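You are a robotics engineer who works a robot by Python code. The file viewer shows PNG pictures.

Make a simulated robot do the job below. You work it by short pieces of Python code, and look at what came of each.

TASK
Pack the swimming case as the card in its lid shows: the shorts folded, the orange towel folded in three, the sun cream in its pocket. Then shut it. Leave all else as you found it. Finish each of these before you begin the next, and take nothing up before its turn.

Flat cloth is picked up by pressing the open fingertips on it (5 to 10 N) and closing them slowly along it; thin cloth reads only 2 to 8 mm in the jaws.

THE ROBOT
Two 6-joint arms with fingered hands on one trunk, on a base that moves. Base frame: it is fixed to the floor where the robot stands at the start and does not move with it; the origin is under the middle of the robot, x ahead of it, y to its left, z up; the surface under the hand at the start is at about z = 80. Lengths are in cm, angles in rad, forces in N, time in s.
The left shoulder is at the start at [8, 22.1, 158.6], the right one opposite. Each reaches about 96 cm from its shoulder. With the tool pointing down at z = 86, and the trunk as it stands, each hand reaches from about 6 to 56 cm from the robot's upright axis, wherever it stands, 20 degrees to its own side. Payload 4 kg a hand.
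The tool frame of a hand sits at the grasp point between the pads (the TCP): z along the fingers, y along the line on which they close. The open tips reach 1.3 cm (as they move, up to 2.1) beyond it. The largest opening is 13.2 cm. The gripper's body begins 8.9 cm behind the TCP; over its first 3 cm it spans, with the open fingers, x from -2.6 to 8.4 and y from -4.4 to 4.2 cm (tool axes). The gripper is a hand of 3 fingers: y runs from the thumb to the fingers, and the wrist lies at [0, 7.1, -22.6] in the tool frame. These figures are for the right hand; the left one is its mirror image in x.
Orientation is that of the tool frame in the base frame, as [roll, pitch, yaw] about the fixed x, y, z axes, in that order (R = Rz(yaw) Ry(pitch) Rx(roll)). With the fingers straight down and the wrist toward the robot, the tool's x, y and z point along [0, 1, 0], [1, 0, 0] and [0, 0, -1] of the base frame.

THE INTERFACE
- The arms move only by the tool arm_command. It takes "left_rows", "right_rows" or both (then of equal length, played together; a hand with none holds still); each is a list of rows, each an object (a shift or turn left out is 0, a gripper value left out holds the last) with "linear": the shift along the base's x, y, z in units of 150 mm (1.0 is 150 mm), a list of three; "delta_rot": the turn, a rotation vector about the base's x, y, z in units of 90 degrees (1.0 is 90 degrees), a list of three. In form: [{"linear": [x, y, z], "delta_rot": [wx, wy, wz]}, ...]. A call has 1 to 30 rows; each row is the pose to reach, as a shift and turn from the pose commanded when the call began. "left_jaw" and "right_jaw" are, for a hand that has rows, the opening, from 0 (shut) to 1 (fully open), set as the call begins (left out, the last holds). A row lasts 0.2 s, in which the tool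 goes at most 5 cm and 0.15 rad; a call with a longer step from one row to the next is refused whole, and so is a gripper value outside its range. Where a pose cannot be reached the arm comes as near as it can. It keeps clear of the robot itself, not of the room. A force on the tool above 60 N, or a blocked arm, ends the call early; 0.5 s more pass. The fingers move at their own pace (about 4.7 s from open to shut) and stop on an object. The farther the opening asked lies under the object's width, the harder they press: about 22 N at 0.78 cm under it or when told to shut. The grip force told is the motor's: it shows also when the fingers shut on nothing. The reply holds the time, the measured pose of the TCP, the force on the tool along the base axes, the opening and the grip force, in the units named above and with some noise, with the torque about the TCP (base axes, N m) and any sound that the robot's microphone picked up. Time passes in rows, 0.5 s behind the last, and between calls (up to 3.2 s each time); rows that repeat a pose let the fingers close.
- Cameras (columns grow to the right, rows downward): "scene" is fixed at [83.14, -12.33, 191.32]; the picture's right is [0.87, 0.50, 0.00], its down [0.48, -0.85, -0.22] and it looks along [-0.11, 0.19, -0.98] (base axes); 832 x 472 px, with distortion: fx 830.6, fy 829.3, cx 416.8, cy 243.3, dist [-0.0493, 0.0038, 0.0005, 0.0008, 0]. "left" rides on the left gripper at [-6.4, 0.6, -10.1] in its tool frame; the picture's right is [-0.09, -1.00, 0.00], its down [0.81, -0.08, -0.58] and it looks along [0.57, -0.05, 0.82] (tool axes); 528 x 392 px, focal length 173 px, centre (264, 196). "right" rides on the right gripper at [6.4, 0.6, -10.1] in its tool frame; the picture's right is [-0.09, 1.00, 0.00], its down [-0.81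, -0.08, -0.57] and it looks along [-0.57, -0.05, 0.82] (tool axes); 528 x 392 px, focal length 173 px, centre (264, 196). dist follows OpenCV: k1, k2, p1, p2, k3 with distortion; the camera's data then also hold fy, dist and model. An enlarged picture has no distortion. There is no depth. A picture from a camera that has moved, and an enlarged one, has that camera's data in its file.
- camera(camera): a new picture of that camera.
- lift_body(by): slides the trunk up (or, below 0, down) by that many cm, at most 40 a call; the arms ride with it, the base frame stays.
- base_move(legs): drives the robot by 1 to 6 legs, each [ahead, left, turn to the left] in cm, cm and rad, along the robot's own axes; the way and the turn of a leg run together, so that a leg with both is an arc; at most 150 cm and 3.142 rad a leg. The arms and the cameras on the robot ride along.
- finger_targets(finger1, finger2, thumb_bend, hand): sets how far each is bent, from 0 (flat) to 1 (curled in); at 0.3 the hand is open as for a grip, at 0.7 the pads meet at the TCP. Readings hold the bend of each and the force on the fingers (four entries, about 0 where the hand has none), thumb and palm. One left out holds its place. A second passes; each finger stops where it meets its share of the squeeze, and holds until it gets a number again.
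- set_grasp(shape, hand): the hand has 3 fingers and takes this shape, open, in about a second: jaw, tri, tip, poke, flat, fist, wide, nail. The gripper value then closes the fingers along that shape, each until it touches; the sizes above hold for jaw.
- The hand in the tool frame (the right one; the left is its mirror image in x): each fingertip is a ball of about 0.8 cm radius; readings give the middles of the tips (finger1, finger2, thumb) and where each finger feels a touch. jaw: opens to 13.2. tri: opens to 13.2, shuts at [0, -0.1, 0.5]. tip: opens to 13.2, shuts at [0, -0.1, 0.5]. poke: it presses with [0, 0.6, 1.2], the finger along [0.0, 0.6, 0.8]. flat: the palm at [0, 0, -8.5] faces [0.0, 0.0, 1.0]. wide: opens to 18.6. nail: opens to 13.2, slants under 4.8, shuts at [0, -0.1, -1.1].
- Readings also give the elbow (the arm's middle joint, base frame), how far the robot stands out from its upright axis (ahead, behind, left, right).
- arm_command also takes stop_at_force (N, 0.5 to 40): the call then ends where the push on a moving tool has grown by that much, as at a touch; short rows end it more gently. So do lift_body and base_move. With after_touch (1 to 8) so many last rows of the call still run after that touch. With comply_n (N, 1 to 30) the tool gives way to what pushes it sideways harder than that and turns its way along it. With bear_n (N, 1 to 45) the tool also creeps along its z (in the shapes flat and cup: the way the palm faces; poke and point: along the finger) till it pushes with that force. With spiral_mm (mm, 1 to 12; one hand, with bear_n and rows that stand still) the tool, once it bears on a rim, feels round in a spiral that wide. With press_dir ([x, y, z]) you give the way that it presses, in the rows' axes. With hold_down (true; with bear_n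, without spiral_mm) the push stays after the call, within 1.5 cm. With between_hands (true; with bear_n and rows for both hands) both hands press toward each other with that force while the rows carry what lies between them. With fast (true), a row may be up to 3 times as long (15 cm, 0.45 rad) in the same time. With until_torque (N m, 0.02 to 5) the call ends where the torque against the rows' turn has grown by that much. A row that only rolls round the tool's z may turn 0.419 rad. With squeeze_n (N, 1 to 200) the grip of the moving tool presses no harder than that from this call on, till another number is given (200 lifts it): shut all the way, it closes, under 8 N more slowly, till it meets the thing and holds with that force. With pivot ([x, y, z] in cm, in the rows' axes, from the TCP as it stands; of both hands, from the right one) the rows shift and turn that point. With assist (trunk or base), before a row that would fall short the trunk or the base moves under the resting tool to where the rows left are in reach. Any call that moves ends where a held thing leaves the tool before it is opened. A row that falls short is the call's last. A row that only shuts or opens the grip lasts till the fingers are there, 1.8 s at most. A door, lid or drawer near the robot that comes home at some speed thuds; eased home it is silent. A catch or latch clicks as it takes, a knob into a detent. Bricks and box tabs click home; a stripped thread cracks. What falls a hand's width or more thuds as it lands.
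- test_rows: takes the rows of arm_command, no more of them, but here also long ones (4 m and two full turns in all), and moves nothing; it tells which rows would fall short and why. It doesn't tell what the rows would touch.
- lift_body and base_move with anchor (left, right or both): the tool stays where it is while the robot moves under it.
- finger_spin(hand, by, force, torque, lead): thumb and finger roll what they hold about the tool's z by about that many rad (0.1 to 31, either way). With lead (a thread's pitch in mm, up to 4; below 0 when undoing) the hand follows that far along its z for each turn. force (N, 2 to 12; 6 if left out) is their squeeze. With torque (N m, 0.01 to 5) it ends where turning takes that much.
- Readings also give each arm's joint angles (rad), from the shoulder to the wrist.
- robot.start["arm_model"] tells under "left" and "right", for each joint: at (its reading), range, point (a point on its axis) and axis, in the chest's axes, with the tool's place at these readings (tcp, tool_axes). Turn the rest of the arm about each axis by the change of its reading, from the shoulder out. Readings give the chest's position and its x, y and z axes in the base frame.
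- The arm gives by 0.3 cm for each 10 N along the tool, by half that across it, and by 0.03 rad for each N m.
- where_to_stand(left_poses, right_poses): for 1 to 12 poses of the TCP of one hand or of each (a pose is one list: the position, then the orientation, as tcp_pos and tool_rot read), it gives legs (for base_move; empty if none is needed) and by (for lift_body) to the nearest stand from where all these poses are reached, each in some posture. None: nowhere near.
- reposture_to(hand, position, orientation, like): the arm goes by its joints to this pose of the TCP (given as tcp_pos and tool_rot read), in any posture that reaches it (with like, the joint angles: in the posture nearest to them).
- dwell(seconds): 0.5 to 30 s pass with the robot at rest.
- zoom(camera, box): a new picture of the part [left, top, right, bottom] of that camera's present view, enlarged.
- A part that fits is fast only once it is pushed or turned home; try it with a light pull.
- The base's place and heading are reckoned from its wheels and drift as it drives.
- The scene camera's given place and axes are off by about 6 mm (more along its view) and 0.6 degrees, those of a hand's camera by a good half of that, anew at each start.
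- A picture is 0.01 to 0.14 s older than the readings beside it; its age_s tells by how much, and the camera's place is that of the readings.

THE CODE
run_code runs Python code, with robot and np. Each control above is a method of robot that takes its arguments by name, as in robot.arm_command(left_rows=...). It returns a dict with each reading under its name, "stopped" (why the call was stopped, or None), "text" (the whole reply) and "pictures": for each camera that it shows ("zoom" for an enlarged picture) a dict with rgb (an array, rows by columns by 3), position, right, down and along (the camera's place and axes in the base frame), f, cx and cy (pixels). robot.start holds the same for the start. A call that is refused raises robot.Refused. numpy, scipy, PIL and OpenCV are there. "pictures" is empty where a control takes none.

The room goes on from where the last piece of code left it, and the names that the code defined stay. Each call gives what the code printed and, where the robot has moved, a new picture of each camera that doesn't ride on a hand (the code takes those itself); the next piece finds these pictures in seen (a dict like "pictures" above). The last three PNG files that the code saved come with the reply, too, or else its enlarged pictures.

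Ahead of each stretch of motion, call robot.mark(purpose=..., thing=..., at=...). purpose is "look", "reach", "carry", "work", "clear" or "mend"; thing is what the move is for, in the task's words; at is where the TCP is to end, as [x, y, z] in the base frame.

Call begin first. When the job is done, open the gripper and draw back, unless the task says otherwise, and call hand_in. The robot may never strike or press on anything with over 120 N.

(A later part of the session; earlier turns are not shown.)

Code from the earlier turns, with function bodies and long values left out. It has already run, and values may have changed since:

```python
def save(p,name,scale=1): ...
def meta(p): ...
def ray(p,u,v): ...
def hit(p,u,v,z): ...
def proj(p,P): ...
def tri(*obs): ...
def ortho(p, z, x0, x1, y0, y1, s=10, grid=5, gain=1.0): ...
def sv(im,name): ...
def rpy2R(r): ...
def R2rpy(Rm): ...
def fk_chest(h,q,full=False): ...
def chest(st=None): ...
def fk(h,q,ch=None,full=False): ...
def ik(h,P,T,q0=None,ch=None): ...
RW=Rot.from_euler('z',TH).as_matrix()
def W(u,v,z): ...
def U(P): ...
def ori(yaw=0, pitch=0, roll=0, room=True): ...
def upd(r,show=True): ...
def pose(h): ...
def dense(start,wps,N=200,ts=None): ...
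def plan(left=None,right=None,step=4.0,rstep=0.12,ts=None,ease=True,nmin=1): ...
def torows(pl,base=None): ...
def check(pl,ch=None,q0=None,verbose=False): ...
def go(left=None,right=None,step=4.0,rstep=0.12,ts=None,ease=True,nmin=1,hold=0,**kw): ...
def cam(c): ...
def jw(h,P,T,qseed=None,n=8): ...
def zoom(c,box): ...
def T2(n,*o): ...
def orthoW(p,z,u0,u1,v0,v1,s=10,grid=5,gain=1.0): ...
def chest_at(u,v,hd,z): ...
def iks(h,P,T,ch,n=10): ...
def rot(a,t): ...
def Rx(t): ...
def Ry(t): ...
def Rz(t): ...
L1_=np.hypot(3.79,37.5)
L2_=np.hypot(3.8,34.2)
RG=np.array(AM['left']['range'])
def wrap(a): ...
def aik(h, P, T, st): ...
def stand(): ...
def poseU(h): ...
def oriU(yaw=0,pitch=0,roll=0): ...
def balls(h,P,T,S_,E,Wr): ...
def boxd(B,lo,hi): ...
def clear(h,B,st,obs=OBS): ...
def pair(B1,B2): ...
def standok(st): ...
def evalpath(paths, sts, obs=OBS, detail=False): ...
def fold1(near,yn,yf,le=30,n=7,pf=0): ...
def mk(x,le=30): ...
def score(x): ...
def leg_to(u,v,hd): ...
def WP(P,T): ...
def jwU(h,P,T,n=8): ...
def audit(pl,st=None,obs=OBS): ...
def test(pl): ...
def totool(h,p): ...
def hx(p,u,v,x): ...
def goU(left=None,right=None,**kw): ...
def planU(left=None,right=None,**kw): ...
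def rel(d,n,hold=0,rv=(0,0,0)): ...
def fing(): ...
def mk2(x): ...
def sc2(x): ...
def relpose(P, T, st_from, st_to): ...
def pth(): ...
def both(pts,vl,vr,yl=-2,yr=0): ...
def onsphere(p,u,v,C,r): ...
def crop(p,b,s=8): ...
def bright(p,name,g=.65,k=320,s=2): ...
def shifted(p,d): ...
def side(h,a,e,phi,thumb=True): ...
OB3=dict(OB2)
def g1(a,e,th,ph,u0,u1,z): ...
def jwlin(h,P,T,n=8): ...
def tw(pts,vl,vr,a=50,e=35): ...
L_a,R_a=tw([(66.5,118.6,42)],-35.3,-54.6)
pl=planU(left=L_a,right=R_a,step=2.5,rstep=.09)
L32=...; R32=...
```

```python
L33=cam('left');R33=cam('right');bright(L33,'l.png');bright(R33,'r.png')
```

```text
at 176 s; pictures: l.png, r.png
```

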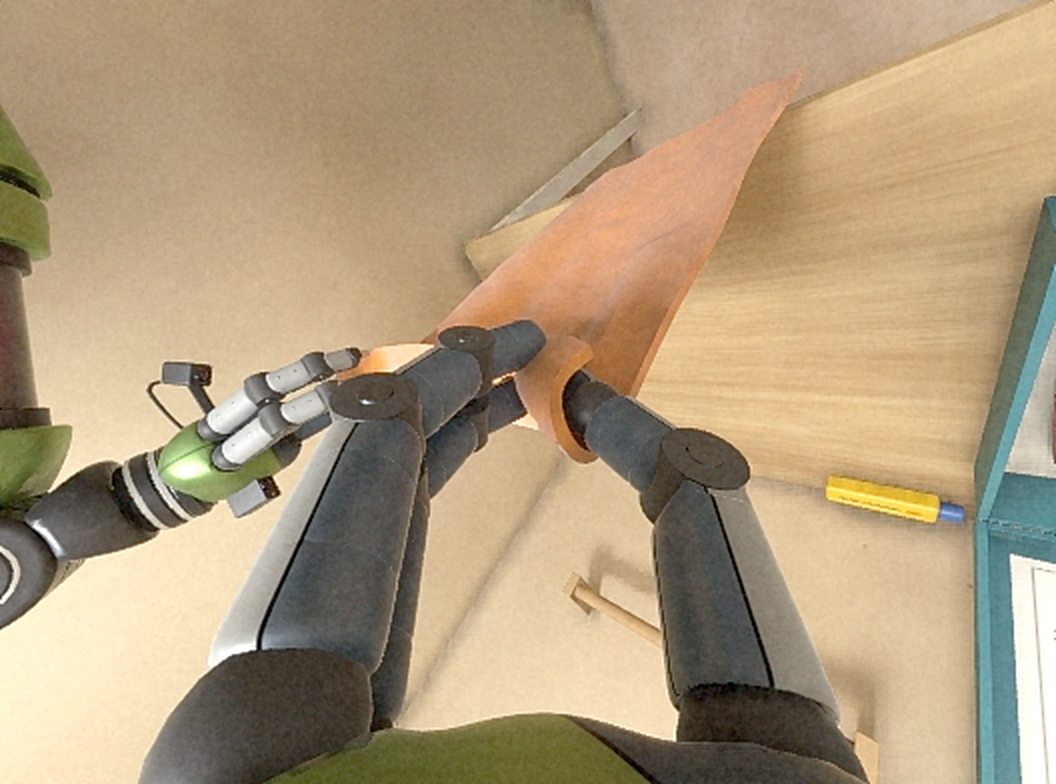

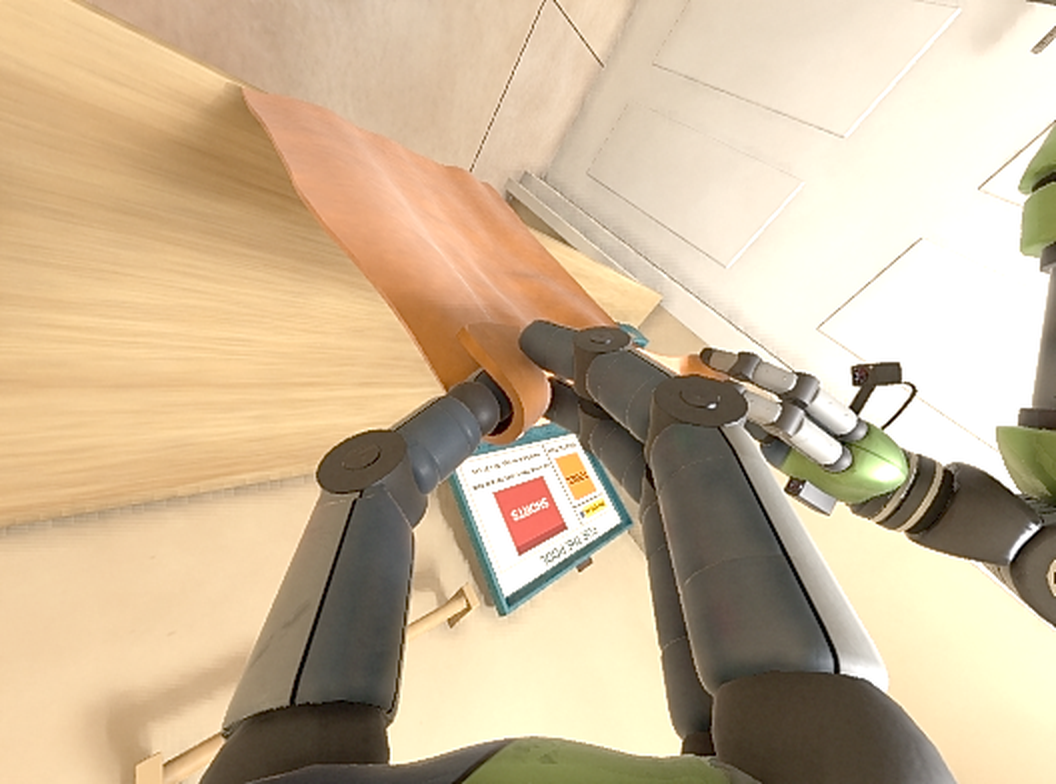

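```python
import inspect
S=cam('scene'); L=cam('left'); R=cam('right')
save(S,'s.png',1.5); save(L,'l.png',2); save(R,'r.png',2)
print(stand(), poseU('left'), poseU('right'))
```

```text
(np.float64(-9.299021860321972), np.float64(-45.465423042585385), np.float64(0.11098535599553248), 158.54) (array([ 32.41568387, -35.00711412, 118.6       ]), array([[ 0.82271422, -0.56833653,  0.01161487],
       [-0.43783624, -0.6465709 , -0.62469633],
       [ 0.36254758,  0.50886114, -0.7807814 ]])) (array([ 32.49238538, -54.43081657, 118.65      ]), array([[-0.81840434, -0.57463898,  0.00209175],
       [-0.4465967 ,  0.63832798,  0.62696792],
       [-0.36161543,  0.5121791 , -0.77904227]]))
at 176 s; pictures: s.png, l.png, r.png
```

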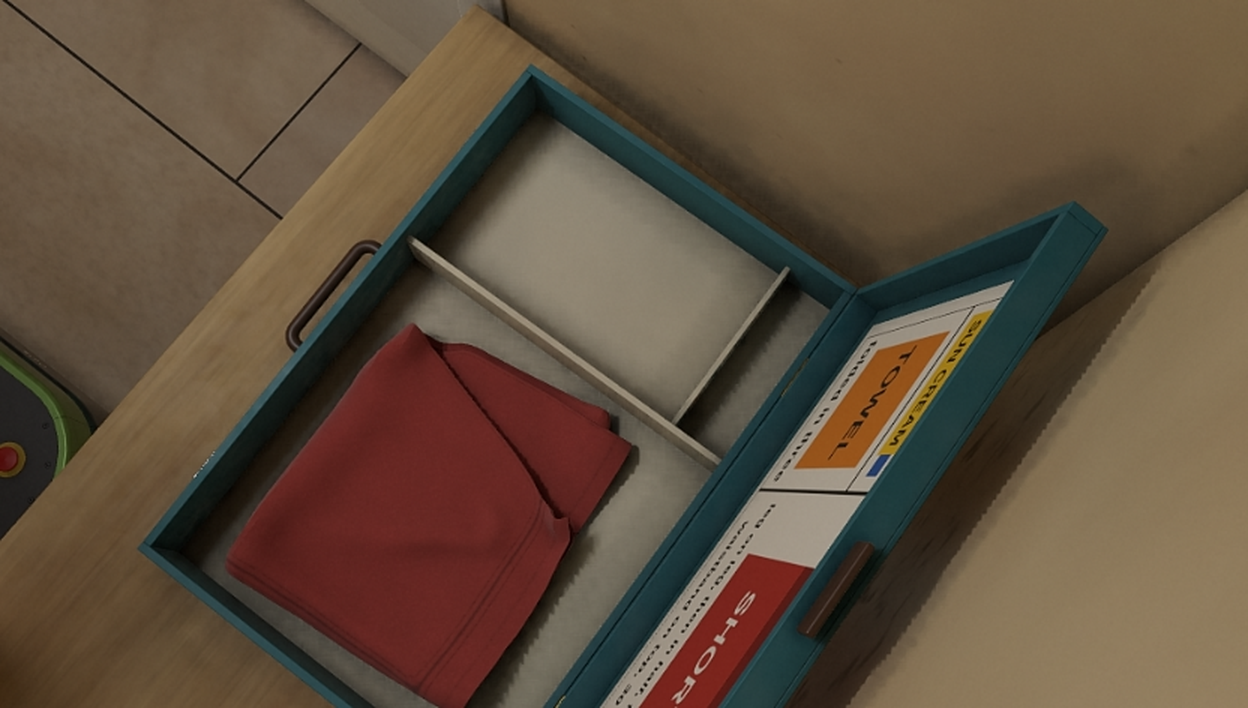

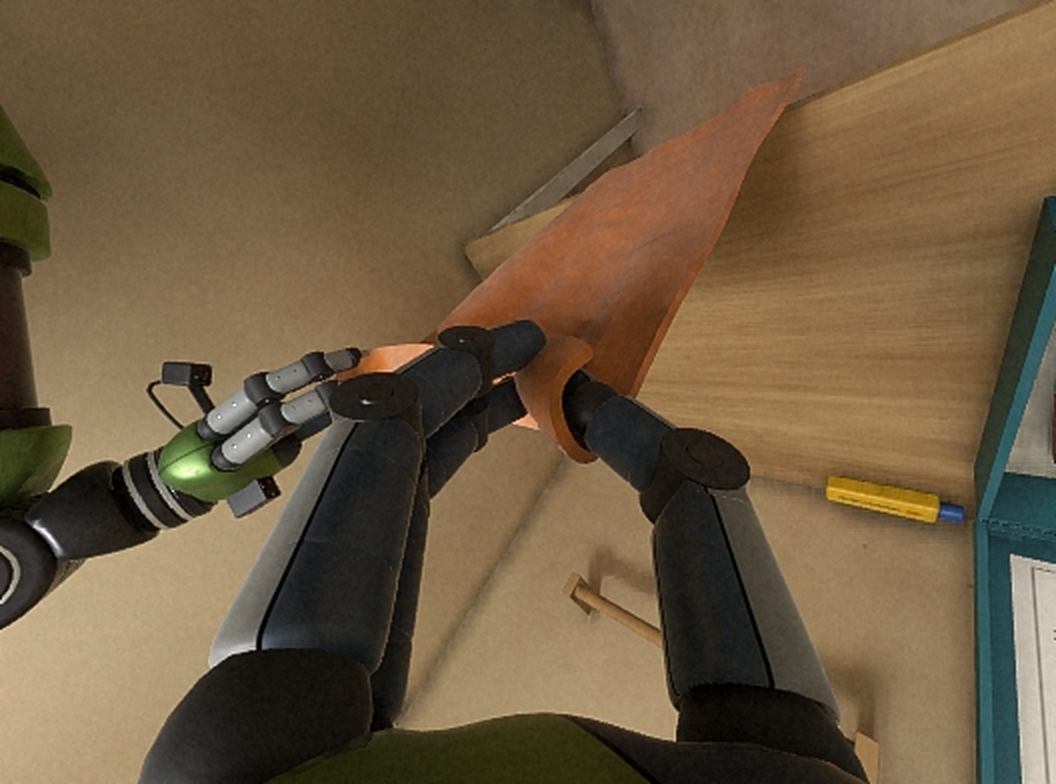

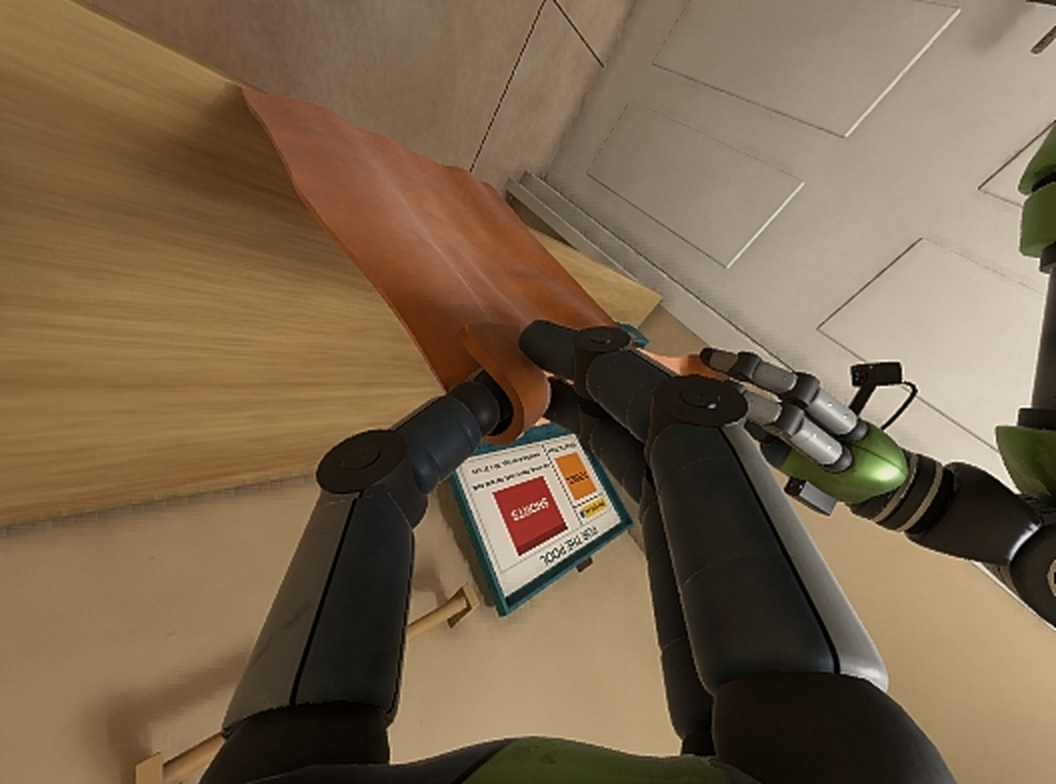

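```python
Z1=zoom('left',[300,10,440,115]);Z2=zoom('right',[100,20,240,125]);Z3=zoom('right',[215,205,335,310])
save(Z1,'z1.png',1.5);save(Z2,'z2.png',1.5);
from PIL import Image
Image.fromarray(np.ascontiguousarray(Z3['rgb'][::-1,::-1])).resize((900,790)).save('z3.png')
print(Z1['rgb'].shape,Z2['rgb'].shape)
for z in (76,78,80.2,82,84):
    print(z,U(hit(L,401.5,33,z)).round(1),U(hit(R,122,43.5,z)).round(1))
```

```text
(392, 528, 3) (392, 528, 3)
76 [ 34.  -33.5  76. ] [ 35.9 -56.1  76. ]
78 [ 33.7 -33.2  78. ] [ 35.6 -56.4  78. ]
80.2 [ 33.3 -32.9  80.2] [ 35.2 -56.7  80.2]
82 [ 33.1 -32.6  82. ] [ 34.8 -57.   82. ]
84 [ 32.7 -32.3  84. ] [ 34.4 -57.3  84. ]
at 176 s; pictures: z1.png, z2.png, z3.png
```

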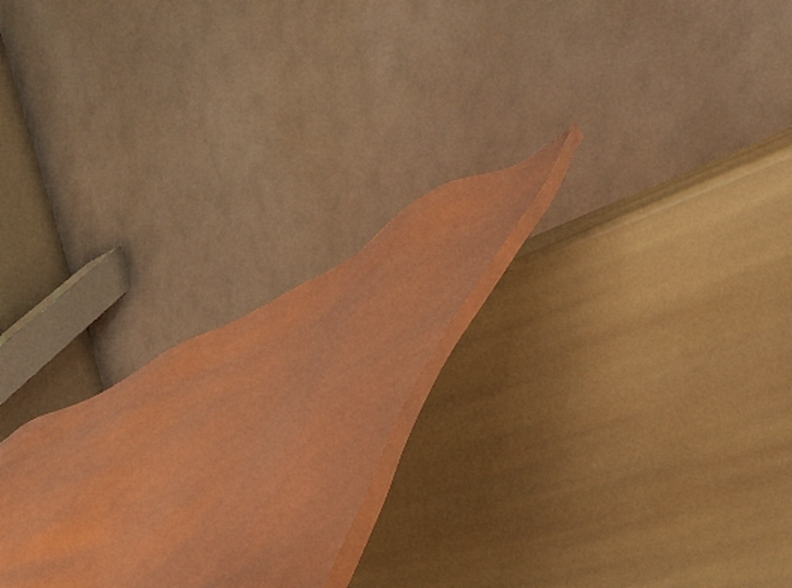

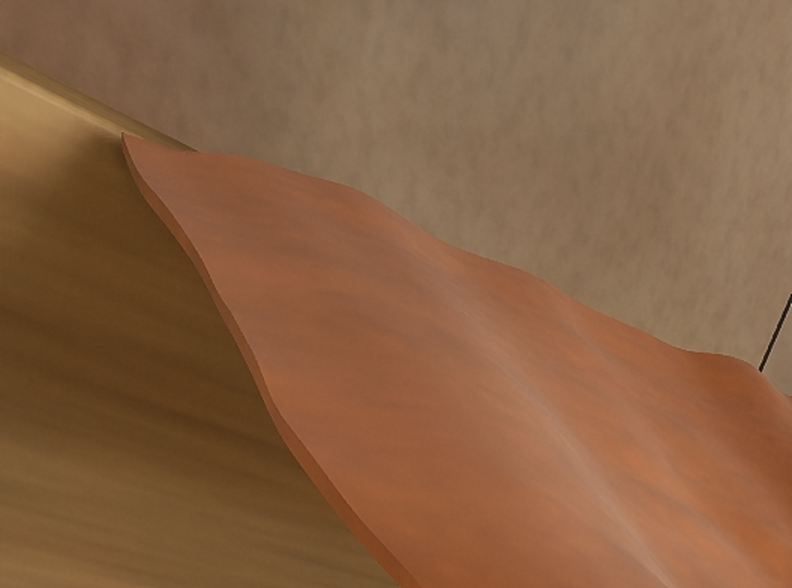

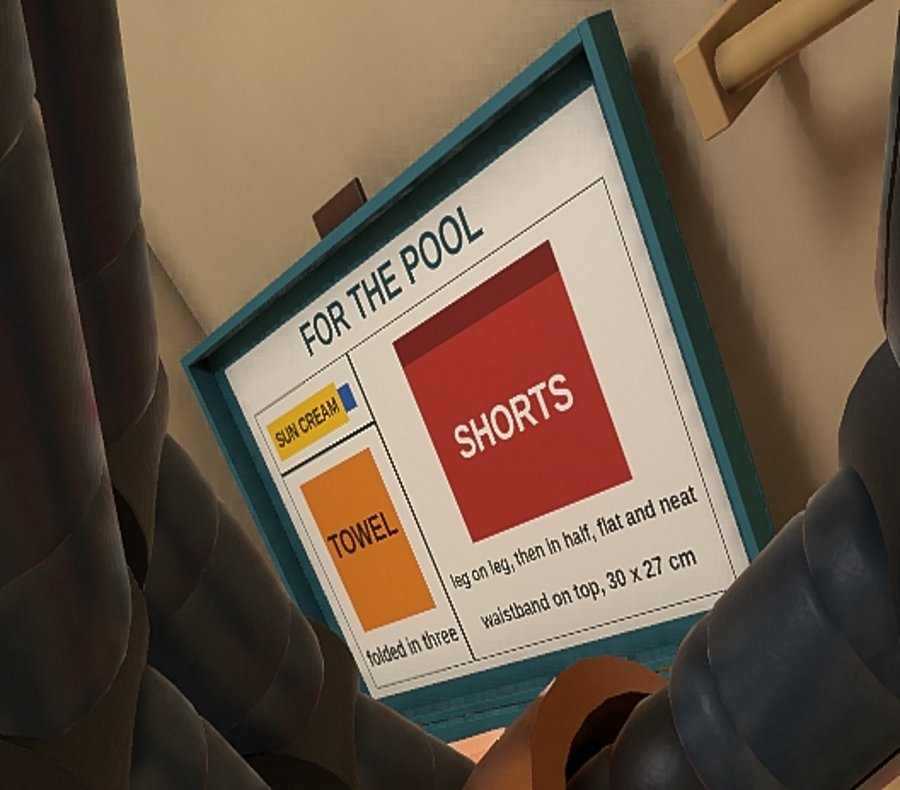

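```python
print(L1_,L2_,RG.round(2).tolist()); print(OB3)
pts=[(29.5,114.2,42),(36,114.2,40),(42.5,112,38),(50,105.5,36),(56,98.5,36),(58.5,94.5,38),(55,90.5,45),(51,86.5,52),(48.5,84,55)]
l,r=tw(pts,-35.3,-54.5)
for zc in(154,152,150):
    st=(-9.3,-45.5,0.1,zc)
    jm,cl,br=evalpath({'left':[(np.array(p),T) for p,T in l],'right':[(np.array(p),T) for p,T in r]},[st]*len(l),OB3,True)
    print(zc,round(jm,2),{k:round(float(v),1) for k,v in cl.items() if v<6});print(np.array([x if x else [0]*7 for x in br['left']]))
```

```text
37.691034743026094 34.410463524922186 [[-1.87, 1.87], [-1.15, 2.16], [0.0, 0.0], [0.03, 2.57], [-2.86, 2.86], [-2.01, 2.01], [-3.0, 3.0]]
{'wallR': ((-100, -200, 0), (200, -87.3, 300)), 'wallL': ((30, 36, 0), (200, 200, 300)), 'back': ((93.5, -200, 0), (200, 200, 300)), 'caseR': ((47.5, -20.5, 70), (83, -19.3, 87.5)), 'caseF': ((47.5, -20.5, 70), (48.7, 34, 87.5)), 'caseB': ((82, -20.5, 70), (84, 34, 88)), 'div': ((48, 13.7, 70), (82, 14.6, 86)), 'lid1': ((84, -20.5, 87), (95, 34, 97)), 'lid2': ((86, -20.5, 97), (95, 34, 109)), 'lid3': ((88, -20.5, 109), (95, 34, 123)), 'post': ((85, -29, 115.5), (95, -24, 120.5)), 'post2': ((84, -68, 115.5), (95, -63, 120.5)), 'rail': ((86, -66, 115.5), (90, -26, 119)), 'cream': ((89.5, -34, 80), (95, -18, 84))}
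154 0.13 {'lcaseR': 5.2, 'lcaseF': 5.4}
[[-0.08 -0.15  0.    2.42  0.04 -1.88 -1.94]
 [-0.07 -0.01  0.    2.26  0.04 -1.84 -1.96]
 [-0.06  0.1   0.    2.06  0.04 -1.7  -1.97]
 [-0.05  0.21  0.    1.71  0.05 -1.43 -1.99]
 [-0.04  0.35  0.    1.3   0.05 -1.16 -2.01]
 [-0.04  0.47  0.    1.    0.06 -1.02 -2.02]
 [-0.04  0.47  0.    0.9   0.06 -1.04 -2.02]
 [-0.04  0.48  0.    0.78  0.07 -1.04 -2.02]
 [-0.04  0.47  0.    0.7   0.07 -1.02 -2.02]]
152 0.05 {'lcaseR': 5.2, 'lcaseF': 5.4}
[[-0.08 -0.12  0.    2.46  0.04 -1.95 -1.94]
 [-0.07  0.03  0.    2.3   0.04 -1.9  -1.95]
 [-0.06  0.13  0.    2.09  0.04 -1.76 -1.97]
 [-0.05  0.22  0.    1.75  0.05 -1.48 -1.99]
 [-0.04  0.35  0.    1.36  0.05 -1.22 -2.01]
 [-0.04  0.46  0.    1.08  0.06 -1.09 -2.02]
 [-0.04  0.45  0.    1.    0.06 -1.12 -2.02]
 [-0.04  0.44  0.    0.9   0.07 -1.13 -2.02]
 [-0.04  0.43  0.    0.84  0.07 -1.11 -2.02]]
150 -0.02 {'lcaseR': 5.2, 'lcaseF': 5.4}
[[-0.08 -0.07  0.    2.49  0.04 -2.03 -1.94]
 [-0.07  0.07  0.    2.32  0.05 -1.97 -1.95]
 [-0.06  0.16  0.    2.12  0.05 -1.82 -1.97]
 [-0.05  0.24  0.    1.79  0.05 -1.54 -1.99]
 [-0.04  0.36  0.    1.41  0.05 -1.28 -2.01]
 [-0.04  0.45  0.    1.15  0.06 -1.15 -2.01]
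 [-0.04  0.44  0.    1.08  0.06 -1.18 -2.01]
 [-0.04  0.42  0.    0.99  0.06 -1.2  -2.01]
 [-0.04  0.4   0.    0.95  0.07 -1.19 -2.01]]
at 176 s; pictures: none, as the robot has not moved
```

```python
RT=Rz(np.radians(-2));OT=np.array([35.05,-44.9,0])
def TB(d,w,z): return OT+RT@np.array([d,w,z])
def iTB(P): return RT.T@(np.array(P)-OT)
def twT(pts,hw=9.6,a=50,e=35): return [(TB(d,hw,z),RT@side('left',a,e,p)) for d,z,p in pts],[(TB(d,-hw,z),RT@side('right',a,e,p)) for d,z,p in pts]
robot.mark(purpose='work',thing='orange towel: lay it on the table to fold it',at=W(*TB(-5.3,9.6,114.3)).round(1).tolist())
l,r=twT([(-5.3,118.7,42)])
r_=goU(left=l,right=r,step=1.0,nmin=4)
r_=upd(robot.lift_body(by=-4.4))
L=cam('left'); R=cam('right');save(L,'l.png',2); save(R,'r.png',2)
print(stand(),iTB(poseU('left')[0]).round(1),iTB(poseU('right')[0]).round(1))
```

```text
t=177.3 stopped=None
 left uvz=[ 29.99 -35.15 118.77] F=[0.3, -1.6, 0.9] w=0.00 gf=22.0 q=[-0.08 -0.13  0.    2.4   0.05 -1.88 -1.97]
 right uvz=[ 29.31 -54.32 118.72] F=[0.9, 0.8, 0.1] w=0.00 gf=21.7 q=[-0.14 -0.16  0.    2.43  0.   -1.88 -1.87]
 left joints allow a turn about the tool's z of: [1.047, -0.175]
 right joints allow a turn about the tool's z of: [0.175, -1.047]
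t=178.4 stopped=None
 left uvz=[ 29.96 -35.14 114.41] F=[0.9, -2.3, 1.4] w=0.00 gf=21.7 q=[-0.08 -0.13  0.    2.4   0.05 -1.89 -1.97]
 right uvz=[ 29.36 -54.32 114.4 ] F=[0.8, 0.9, 0.1] w=0.00 gf=21.5 q=[-0.14 -0.16  0.    2.43  0.   -1.88 -1.87]
(np.float64(-9.297855152950978), np.float64(-45.475354749080765), np.float64(0.11098535599553248), 154.18) [ -5.4   9.6 114.4] [ -5.4  -9.6 114.4]
at 178 s; pictures: scene, l.png, r.png
```

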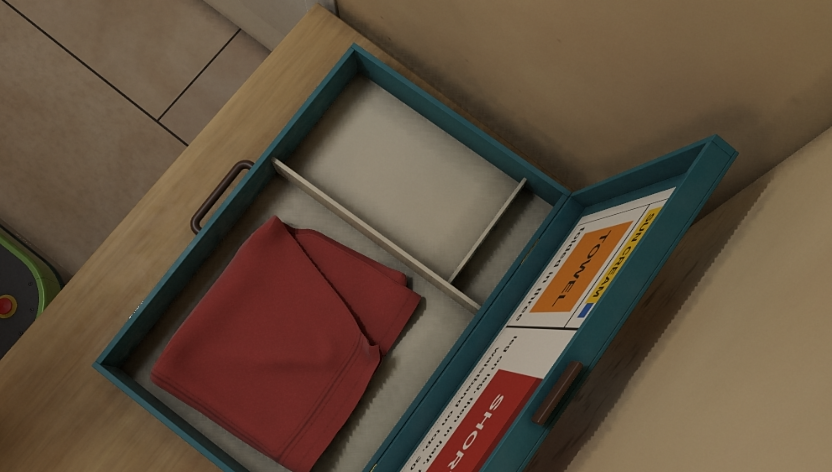

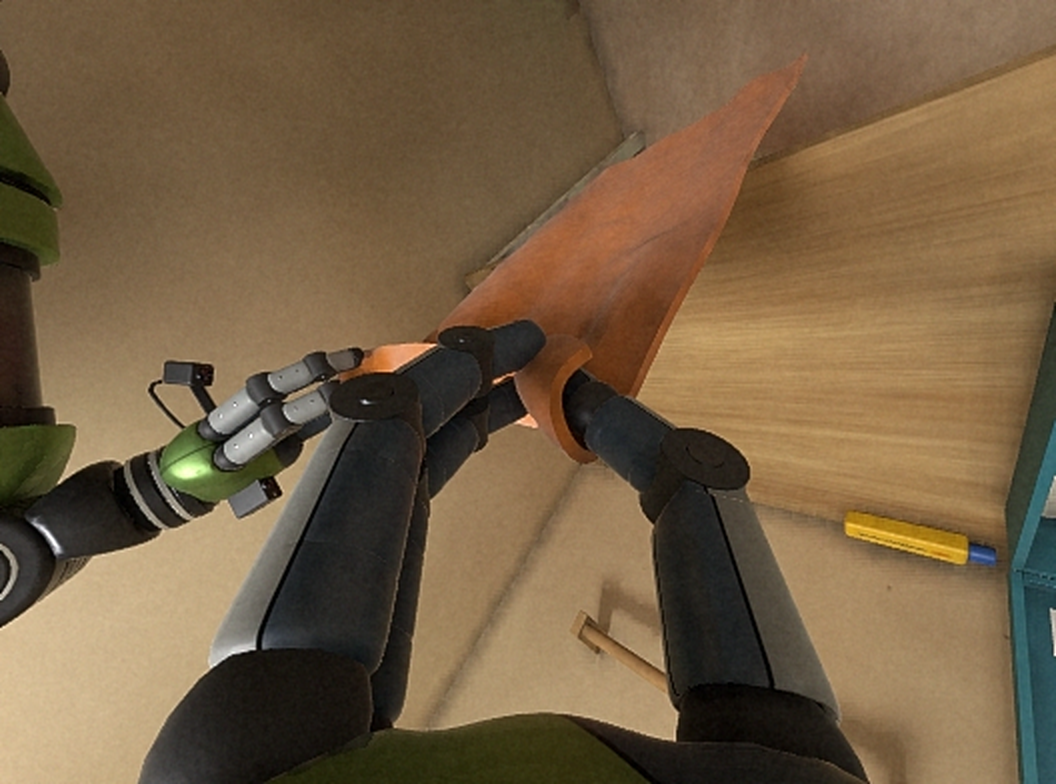

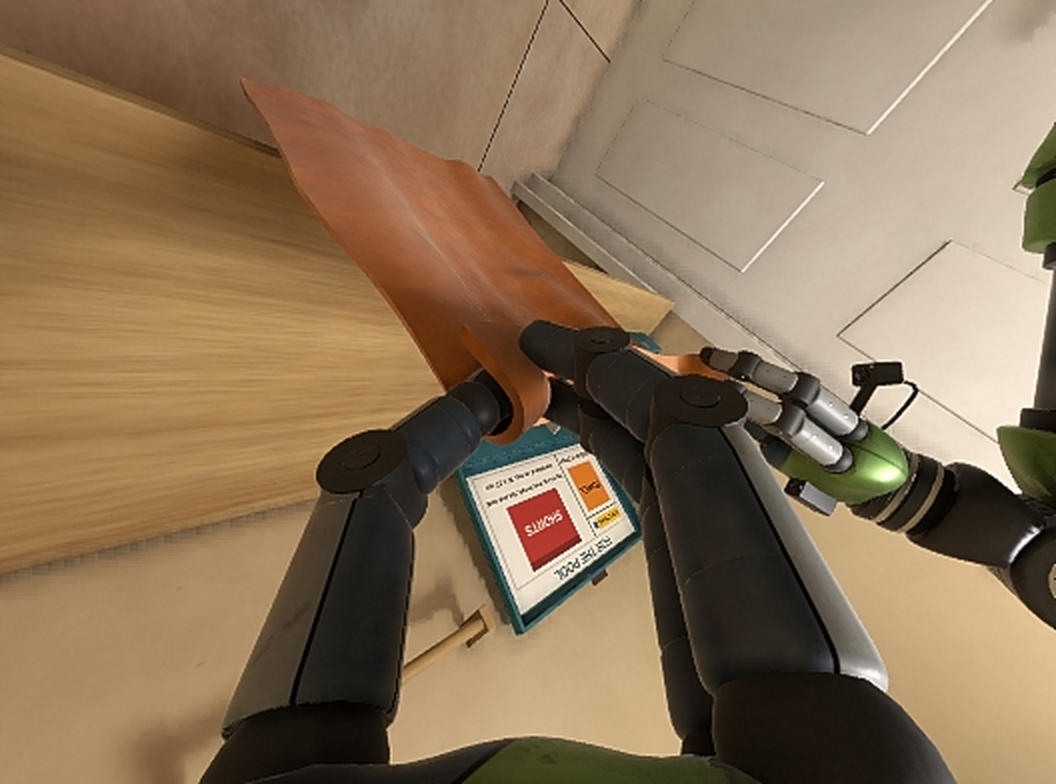

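```python
robot.mark(purpose='work',thing='orange towel: lay it on the table to fold it',at=W(*TB(19.5,9.6,98.3)).round(1).tolist())
l,r=twT([(1,114.2,41),(7,112.2,40),(14.5,104.8,39),(19.5,98.4,38)])
pl=planU(left=l,right=r,step=2.0);audit(pl,obs=OB3)
if test(pl): r_=goU(left=l,right=r,step=2.0)
L=cam('left'); R=cam('right');save(L,'l.png',2); save(R,'r.png',2)
print(stand(),iTB(poseU('left')[0]).round(1),iTB(poseU('right')[0]).round(1))
```

```text
rows 17 joint margin 0.12 {}
in reach
t=182.4 stopped=None
 left uvz=[ 54.88 -36.03  98.33] F=[1.2, -2.4, 1.7] w=0.00 gf=21.9 q=[-0.06  0.35  0.    1.31  0.06 -1.2  -2.03]
 right uvz=[ 54.16 -55.17  98.32] F=[0.6, 1.1, 0.4] w=0.00 gf=22.1 q=[-0.06  0.31  0.    1.37  0.03 -1.22 -1.95]
 left joints allow a turn about the tool's z of: [0.698, -1.92]
 right joints allow a turn about the tool's z of: [5.236, -0.698]
(np.float64(-9.297855152950978), np.float64(-45.475354749080765), np.float64(0.11098535599553248), 154.18) [19.5  9.6 98.3] [19.5 -9.6 98.3]
at 182 s; pictures: scene, l.png, r.png
```

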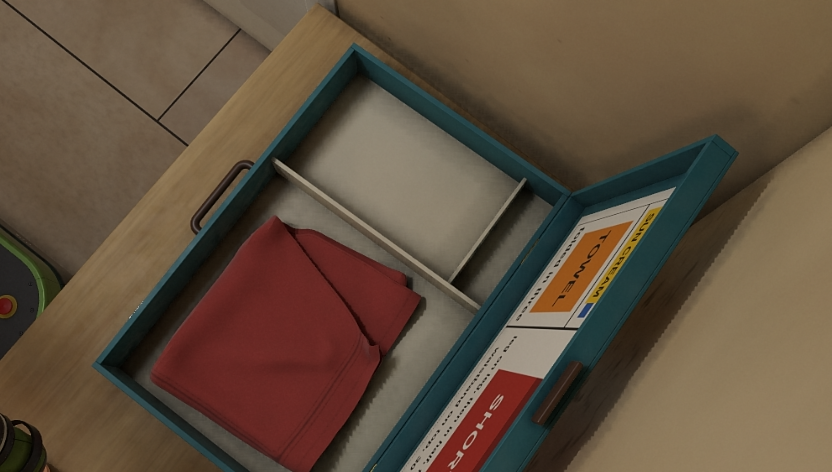

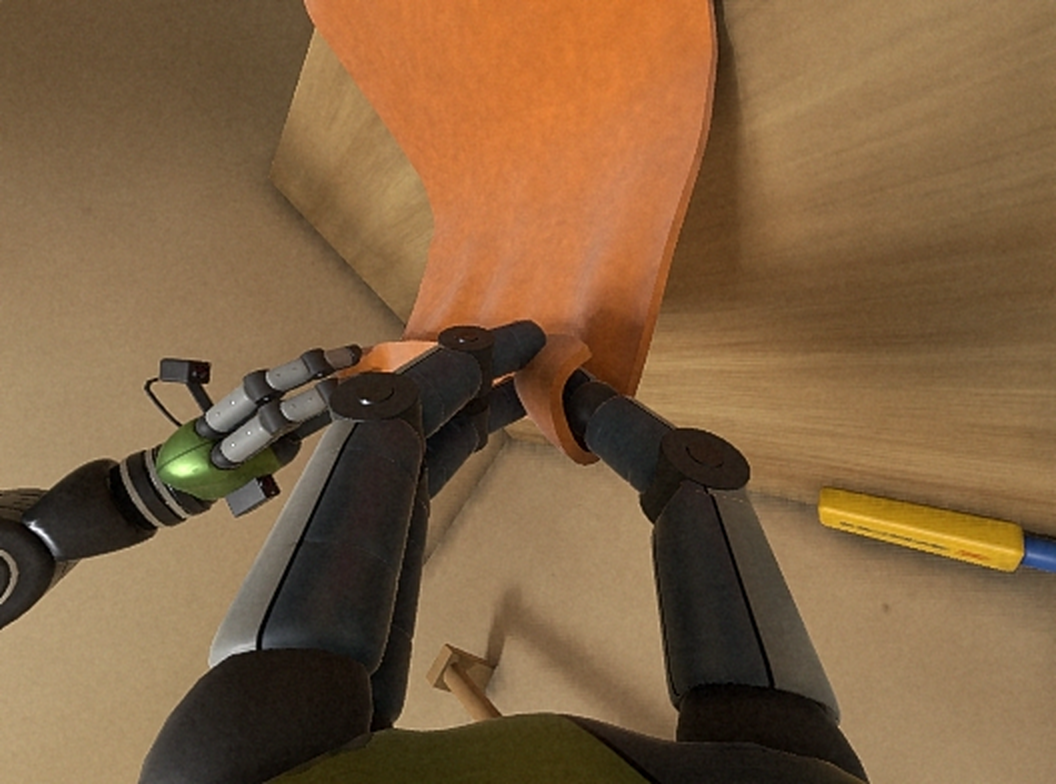

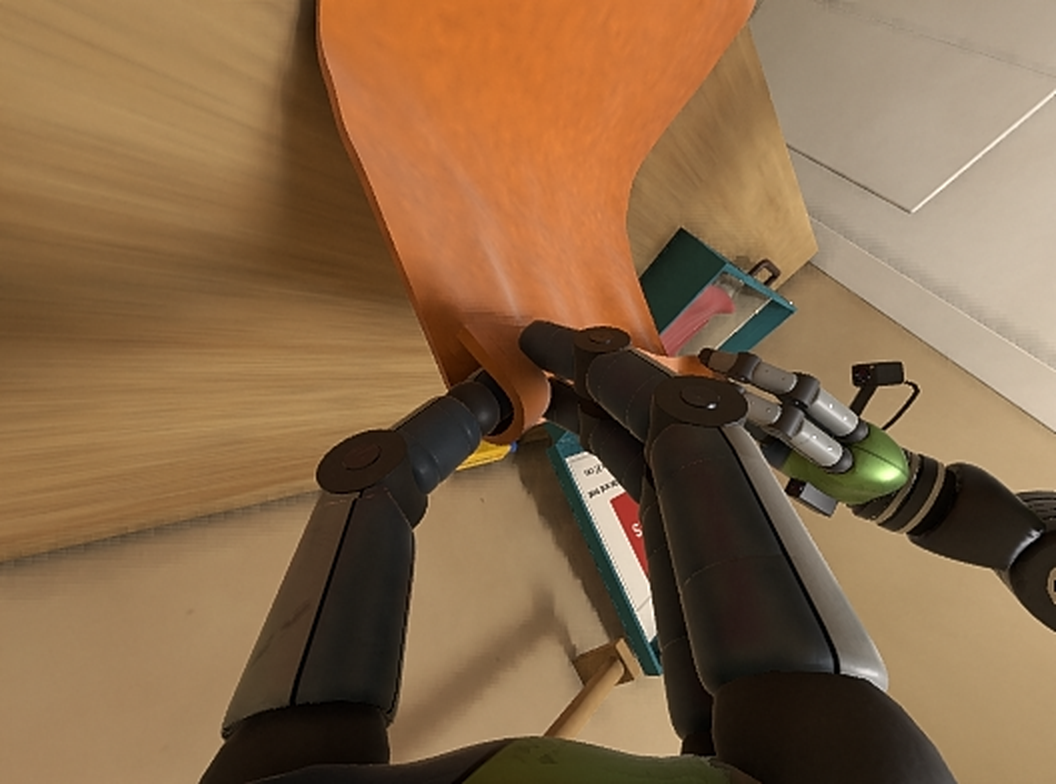

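```python
def ray(p,px,py):
    d=np.array(p['along'])+np.array(p['right'])*(px-p['cx'])/p['f']+np.array(p['down'])*(py-p['cy'])/p['f']
    return iTB(U(p['position'])),RT.T@RW.T@d
def hitT(p,px,py,ax,val):
    o,d=ray(p,px,py);return o+d*(val-o[ax])/d[ax]
for nm,p,w,pts in(('L',L,-11.8,[(305,0),(309,15),(315,28),(345,72),(385,125),(415,165),(430,190),(435,220),(431,260),(418,305),(406,338)]),('R',R,11.8,[(755,0),(752,15),(745,30),(715,67),(680,105),(650,150),(632,180),(626,210),(629,250),(645,305),(665,352)])):
    Q=np.array([hitT(p,x/2,y/2,1,w) for x,y in pts]);print(nm,Q.round(1).tolist(),np.linalg.norm(np.diff(Q,axis=0),axis=1).cumsum().round(1))
    print([hitT(p,x/2,y/2,2,80.6).round(1).tolist() for x,y in pts[:6]])
print('table edge',[hitT(L,x/2,y/2,2,80.2).round(1) for x,y in[(315,28),(270,178)]],[hitT(R,x/2,y/2,2,80.2).round(1) for x,y in[(750,32),(816,250)]])
print('near edges',hitT(L,358,0,2,80.5).round(1),hitT(R,158.5,0,2,80.5).round(1))
save(zoom('left',[120,0,240,90]),'z1.png',1.5);save(zoom('right',[300,0,420,90]),'z2.png',1.5)
```

```text
L [[0.1, -11.8, 80.5], [0.8, -11.8, 81.0], [1.5, -11.8, 81.2], [4.3, -11.8, 81.3], [8.1, -11.8, 81.1], [11.5, -11.8, 80.9], [13.7, -11.8, 81.1], [15.7, -11.8, 82.6], [18.0, -11.8, 85.6], [20.0, -11.8, 89.6], [21.2, -11.8, 92.7]] [ 0.9  1.6  4.4  8.2 11.6 13.8 16.3 20.1 24.6 27.9]
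[[0.1, -11.7, 80.6], [0.6, -12.3, 80.6], [1.2, -12.6, 80.6], [4.0, -12.7, 80.6], [8.0, -12.4, 80.6], [11.5, -12.1, 80.6]]
R [[-0.1, 11.8, 81.0], [0.6, 11.8, 81.6], [1.4, 11.8, 81.8], [3.8, 11.8, 81.5], [6.7, 11.8, 80.8], [10.2, 11.8, 80.9], [12.7, 11.8, 81.2], [14.7, 11.8, 82.6], [17.0, 11.8, 85.5], [19.4, 11.8, 90.3], [21.0, 11.8, 94.7]] [ 0.9  1.7  4.1  7.1 10.6 13.1 15.6 19.2 24.7 29.3]
[[-0.3, 12.4, 80.6], [0.1, 13.1, 80.6], [0.8, 13.5, 80.6], [3.4, 13.1, 80.6], [6.6, 12.1, 80.6], [10.1, 12.2, 80.6]]
table edge [array([  1. , -13.2,  80.2]), array([  1.5, -40.4,  80.2])] [array([ 0.3, 14.7, 80.2]), array([ 0.2, 84. , 80.2])]
near edges [14.6 12.1 80.5] [ 15.  -12.8  80.5]
at 183 s; pictures: z1.png, z2.png
```

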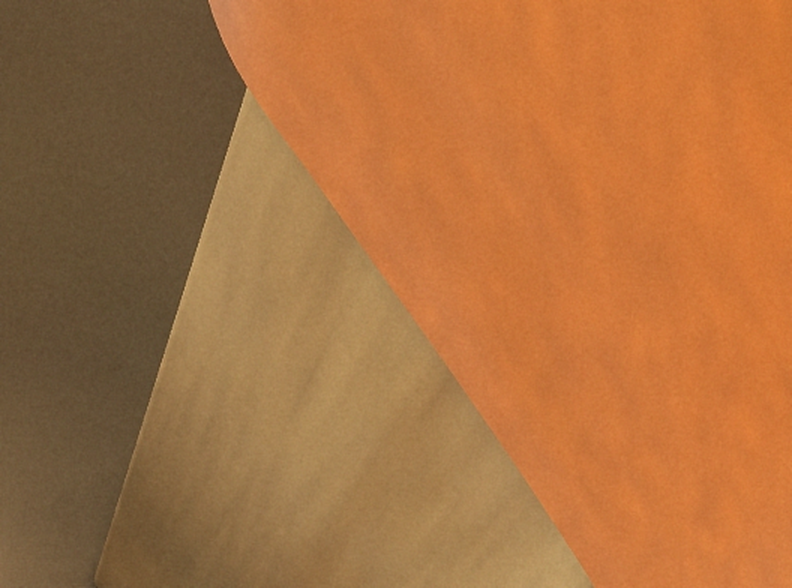

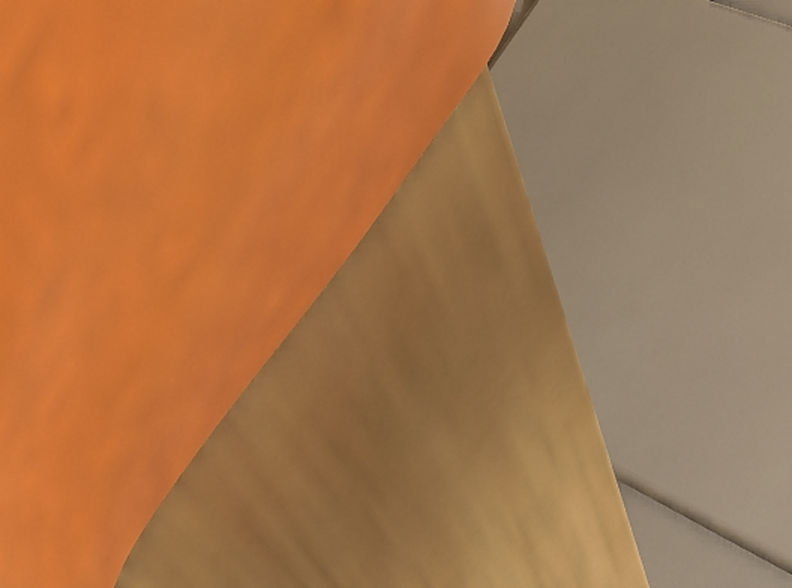

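```python
robot.mark(purpose='work',thing='orange towel: first fold, far third over the middle',at=W(*TB(12.9,9.6,83.7)).round(1).tolist())
l,r=twT([(22,94.2,39),(21,90,44),(17,86,51),(13.0,83.7,56)])
pl=planU(left=l,right=r,step=1.8);audit(pl,obs=OB3)
if test(pl): r_=goU(left=l,right=r,step=1.8)
L=cam('left'); R=cam('right');save(L,'l.png',2); save(R,'r.png',2)
print(stand(),iTB(poseU('left')[0]).round(1),iTB(poseU('right')[0]).round(1))
```

```text
rows 12 joint margin 0.13 {'lcaseR': 5.3, 'lcaseF': 5.3}
in reach
t=186.7 stopped=None
 left uvz=[ 48.4  -35.74  83.76] F=[-0.1, -2.3, 0.4] w=0.00 gf=21.8 q=[-0.06  0.51  0.    0.62  0.08 -0.99 -2.06]
 right uvz=[ 47.7  -54.95  83.63] F=[1.1, 0.5, -0.8] w=0.00 gf=22.1 q=[-0.06  0.43  0.    0.75  0.06 -1.04 -1.96]
 left joints allow a turn about the tool's z of: [0.698, -0.175]
 right joints allow a turn about the tool's z of: [0.349, -0.698]
(np.float64(-9.297855152950978), np.float64(-45.475354749080765), np.float64(0.11098535599553248), 154.18) [13.   9.6 83.8] [13.  -9.6 83.6]
at 187 s; pictures: scene, l.png, r.png
```

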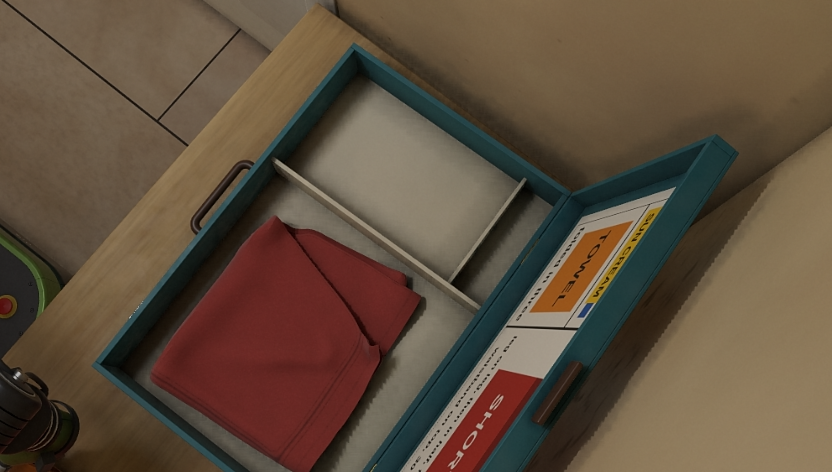

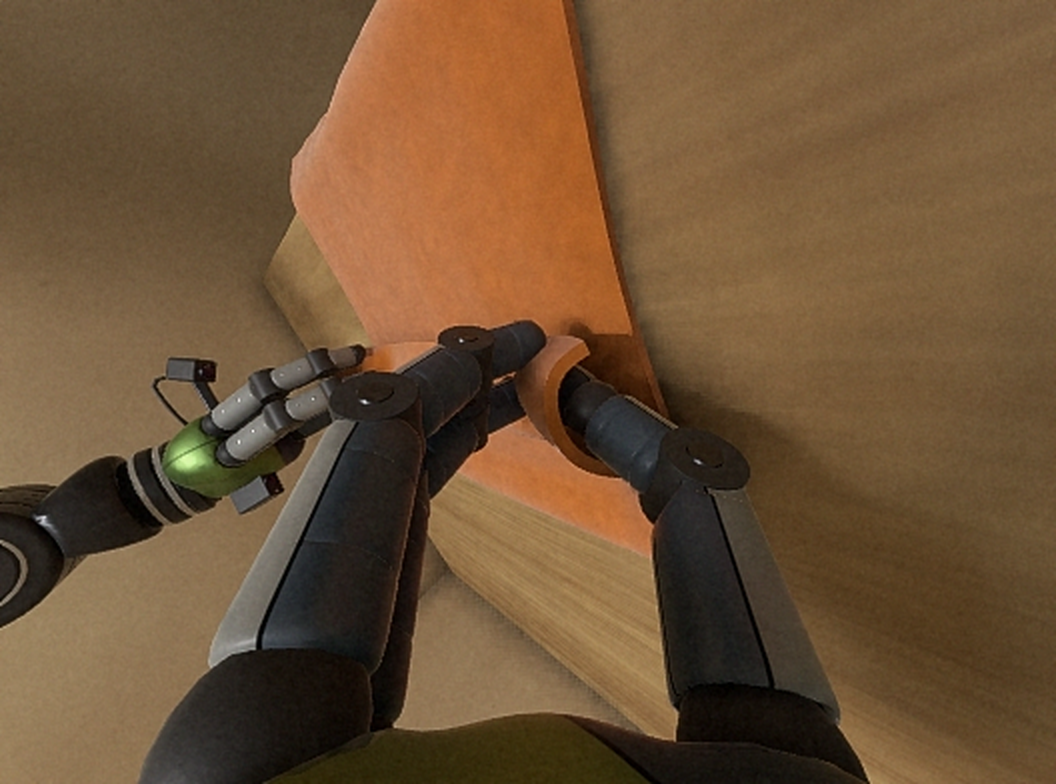

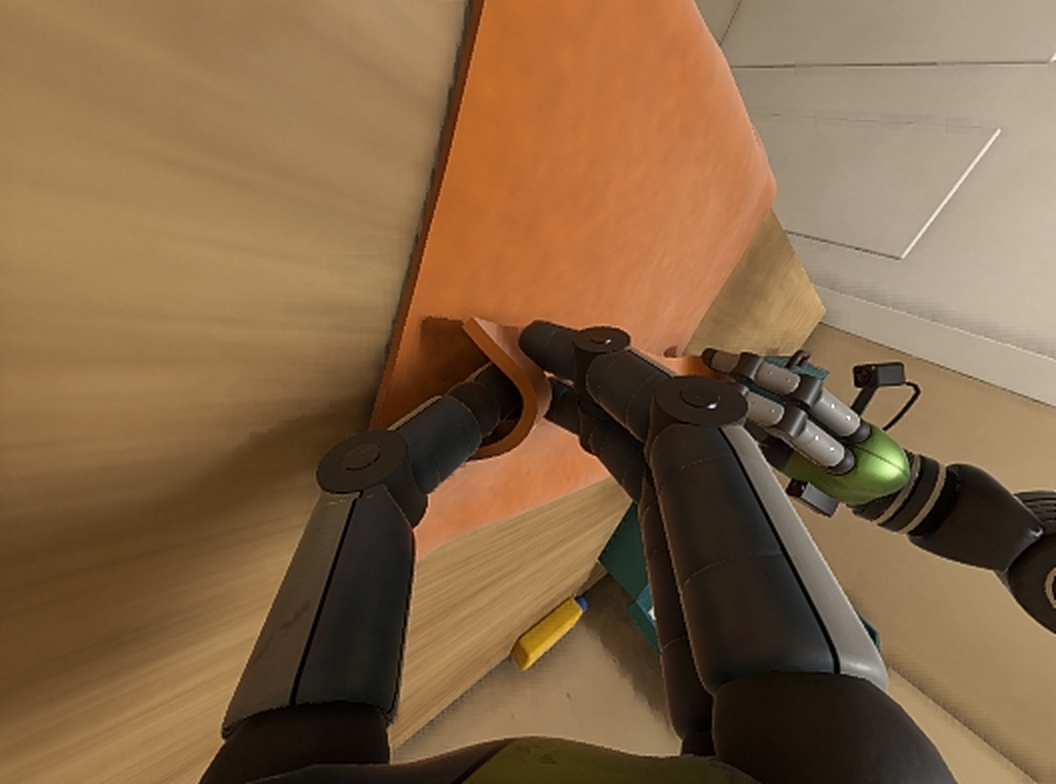

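```python
print('fold L',[hitT(L,x/2,y/2,2,81.3).round(1).tolist() for x,y in[(445,474),(550,517),(650,553)]])
print('fold R',[hitT(R,x/2,y/2,2,81.3).round(1).tolist() for x,y in[(418,560),(520,517),(612,478)]])
print('side L',[hitT(L,x/2,y/2,2,80.6).round(1).tolist() for x,y in[(562,0),(595,165),(630,325),(655,400)]],[hitT(L,x/2,y/2,2,80.6).round(1).tolist() for x,y in[(297,212),(340,290),(368,340)]])
print('side R',[hitT(R,x/2,y/2,2,80.6).round(1).tolist() for x,y in[(484,0),(445,165),(405,325),(380,420)]],[hitT(R,x/2,y/2,2,80.6).round(1).tolist() for x,y in[(773,210),(725,290),(690,345)]])
for z in(82,83,84): print('corner',z,hitT(L,587/2,345/2,2,z).round(1),hitT(R,470/2,320/2,2,z).round(1))
print('shadow corner',hitT(L,628/2,335/2,2,80.6).round(1),hitT(R,423/2,319/2,2,80.6).round(1))
print('near end',[hitT(L,x/2,y/2,2,80).round(1).tolist() for x,y in[(293,160),(328,112),(378,0)]],[hitT(R,x/2,y/2,2,80).round(1).tolist() for x,y in[(777,188),(735,75),(693,0)]])
save(zoom('left',[165,140,345,275]),'z1.png',1.8);save(zoom('right',[190,140,370,275]),'z2.png',1.8)
```

```text
fold L [[25.6, -11.0, 81.3], [25.1, 3.2, 81.3], [24.5, 10.3, 81.3]]
fold R [[25.4, -9.5, 81.3], [25.7, -1.6, 81.3], [26.2, 11.4, 81.3]]
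side L [[4.3, 12.3, 80.6], [7.8, 12.1, 80.6], [12.8, 12.0, 80.6], [15.8, 12.2, 80.6]] [[1.4, -12.7, 80.6], [7.3, -13.0, 80.6], [11.7, -13.2, 80.6]]
side R [[4.4, -12.5, 80.6], [8.0, -12.6, 80.6], [12.8, -12.7, 80.6], [16.5, -12.8, 80.6]] [[0.6, 14.8, 80.6], [7.1, 14.5, 80.6], [12.2, 13.8, 80.6]]
corner 82 [12.8 11.1 82. ] [ 11.8 -11.3  82. ]
corner 83 [12.4 11.9 83. ] [ 11.5 -12.1  83. ]
corner 84 [11.9 12.7 84. ] [ 11.2 -12.9  84. ]
shadow corner [13.1 11.8 80.6] [ 12.5 -12.1  80.6]
near end [[-1.0, -9.9, 80.0], [-0.2, -2.4, 80.0], [-0.3, 4.9, 80.0]] [[-0.8, 14.8, 80.0], [-1.1, 1.2, 80.0], [-0.7, -4.1, 80.0]]
at 187 s; pictures: z1.png, z2.png
```

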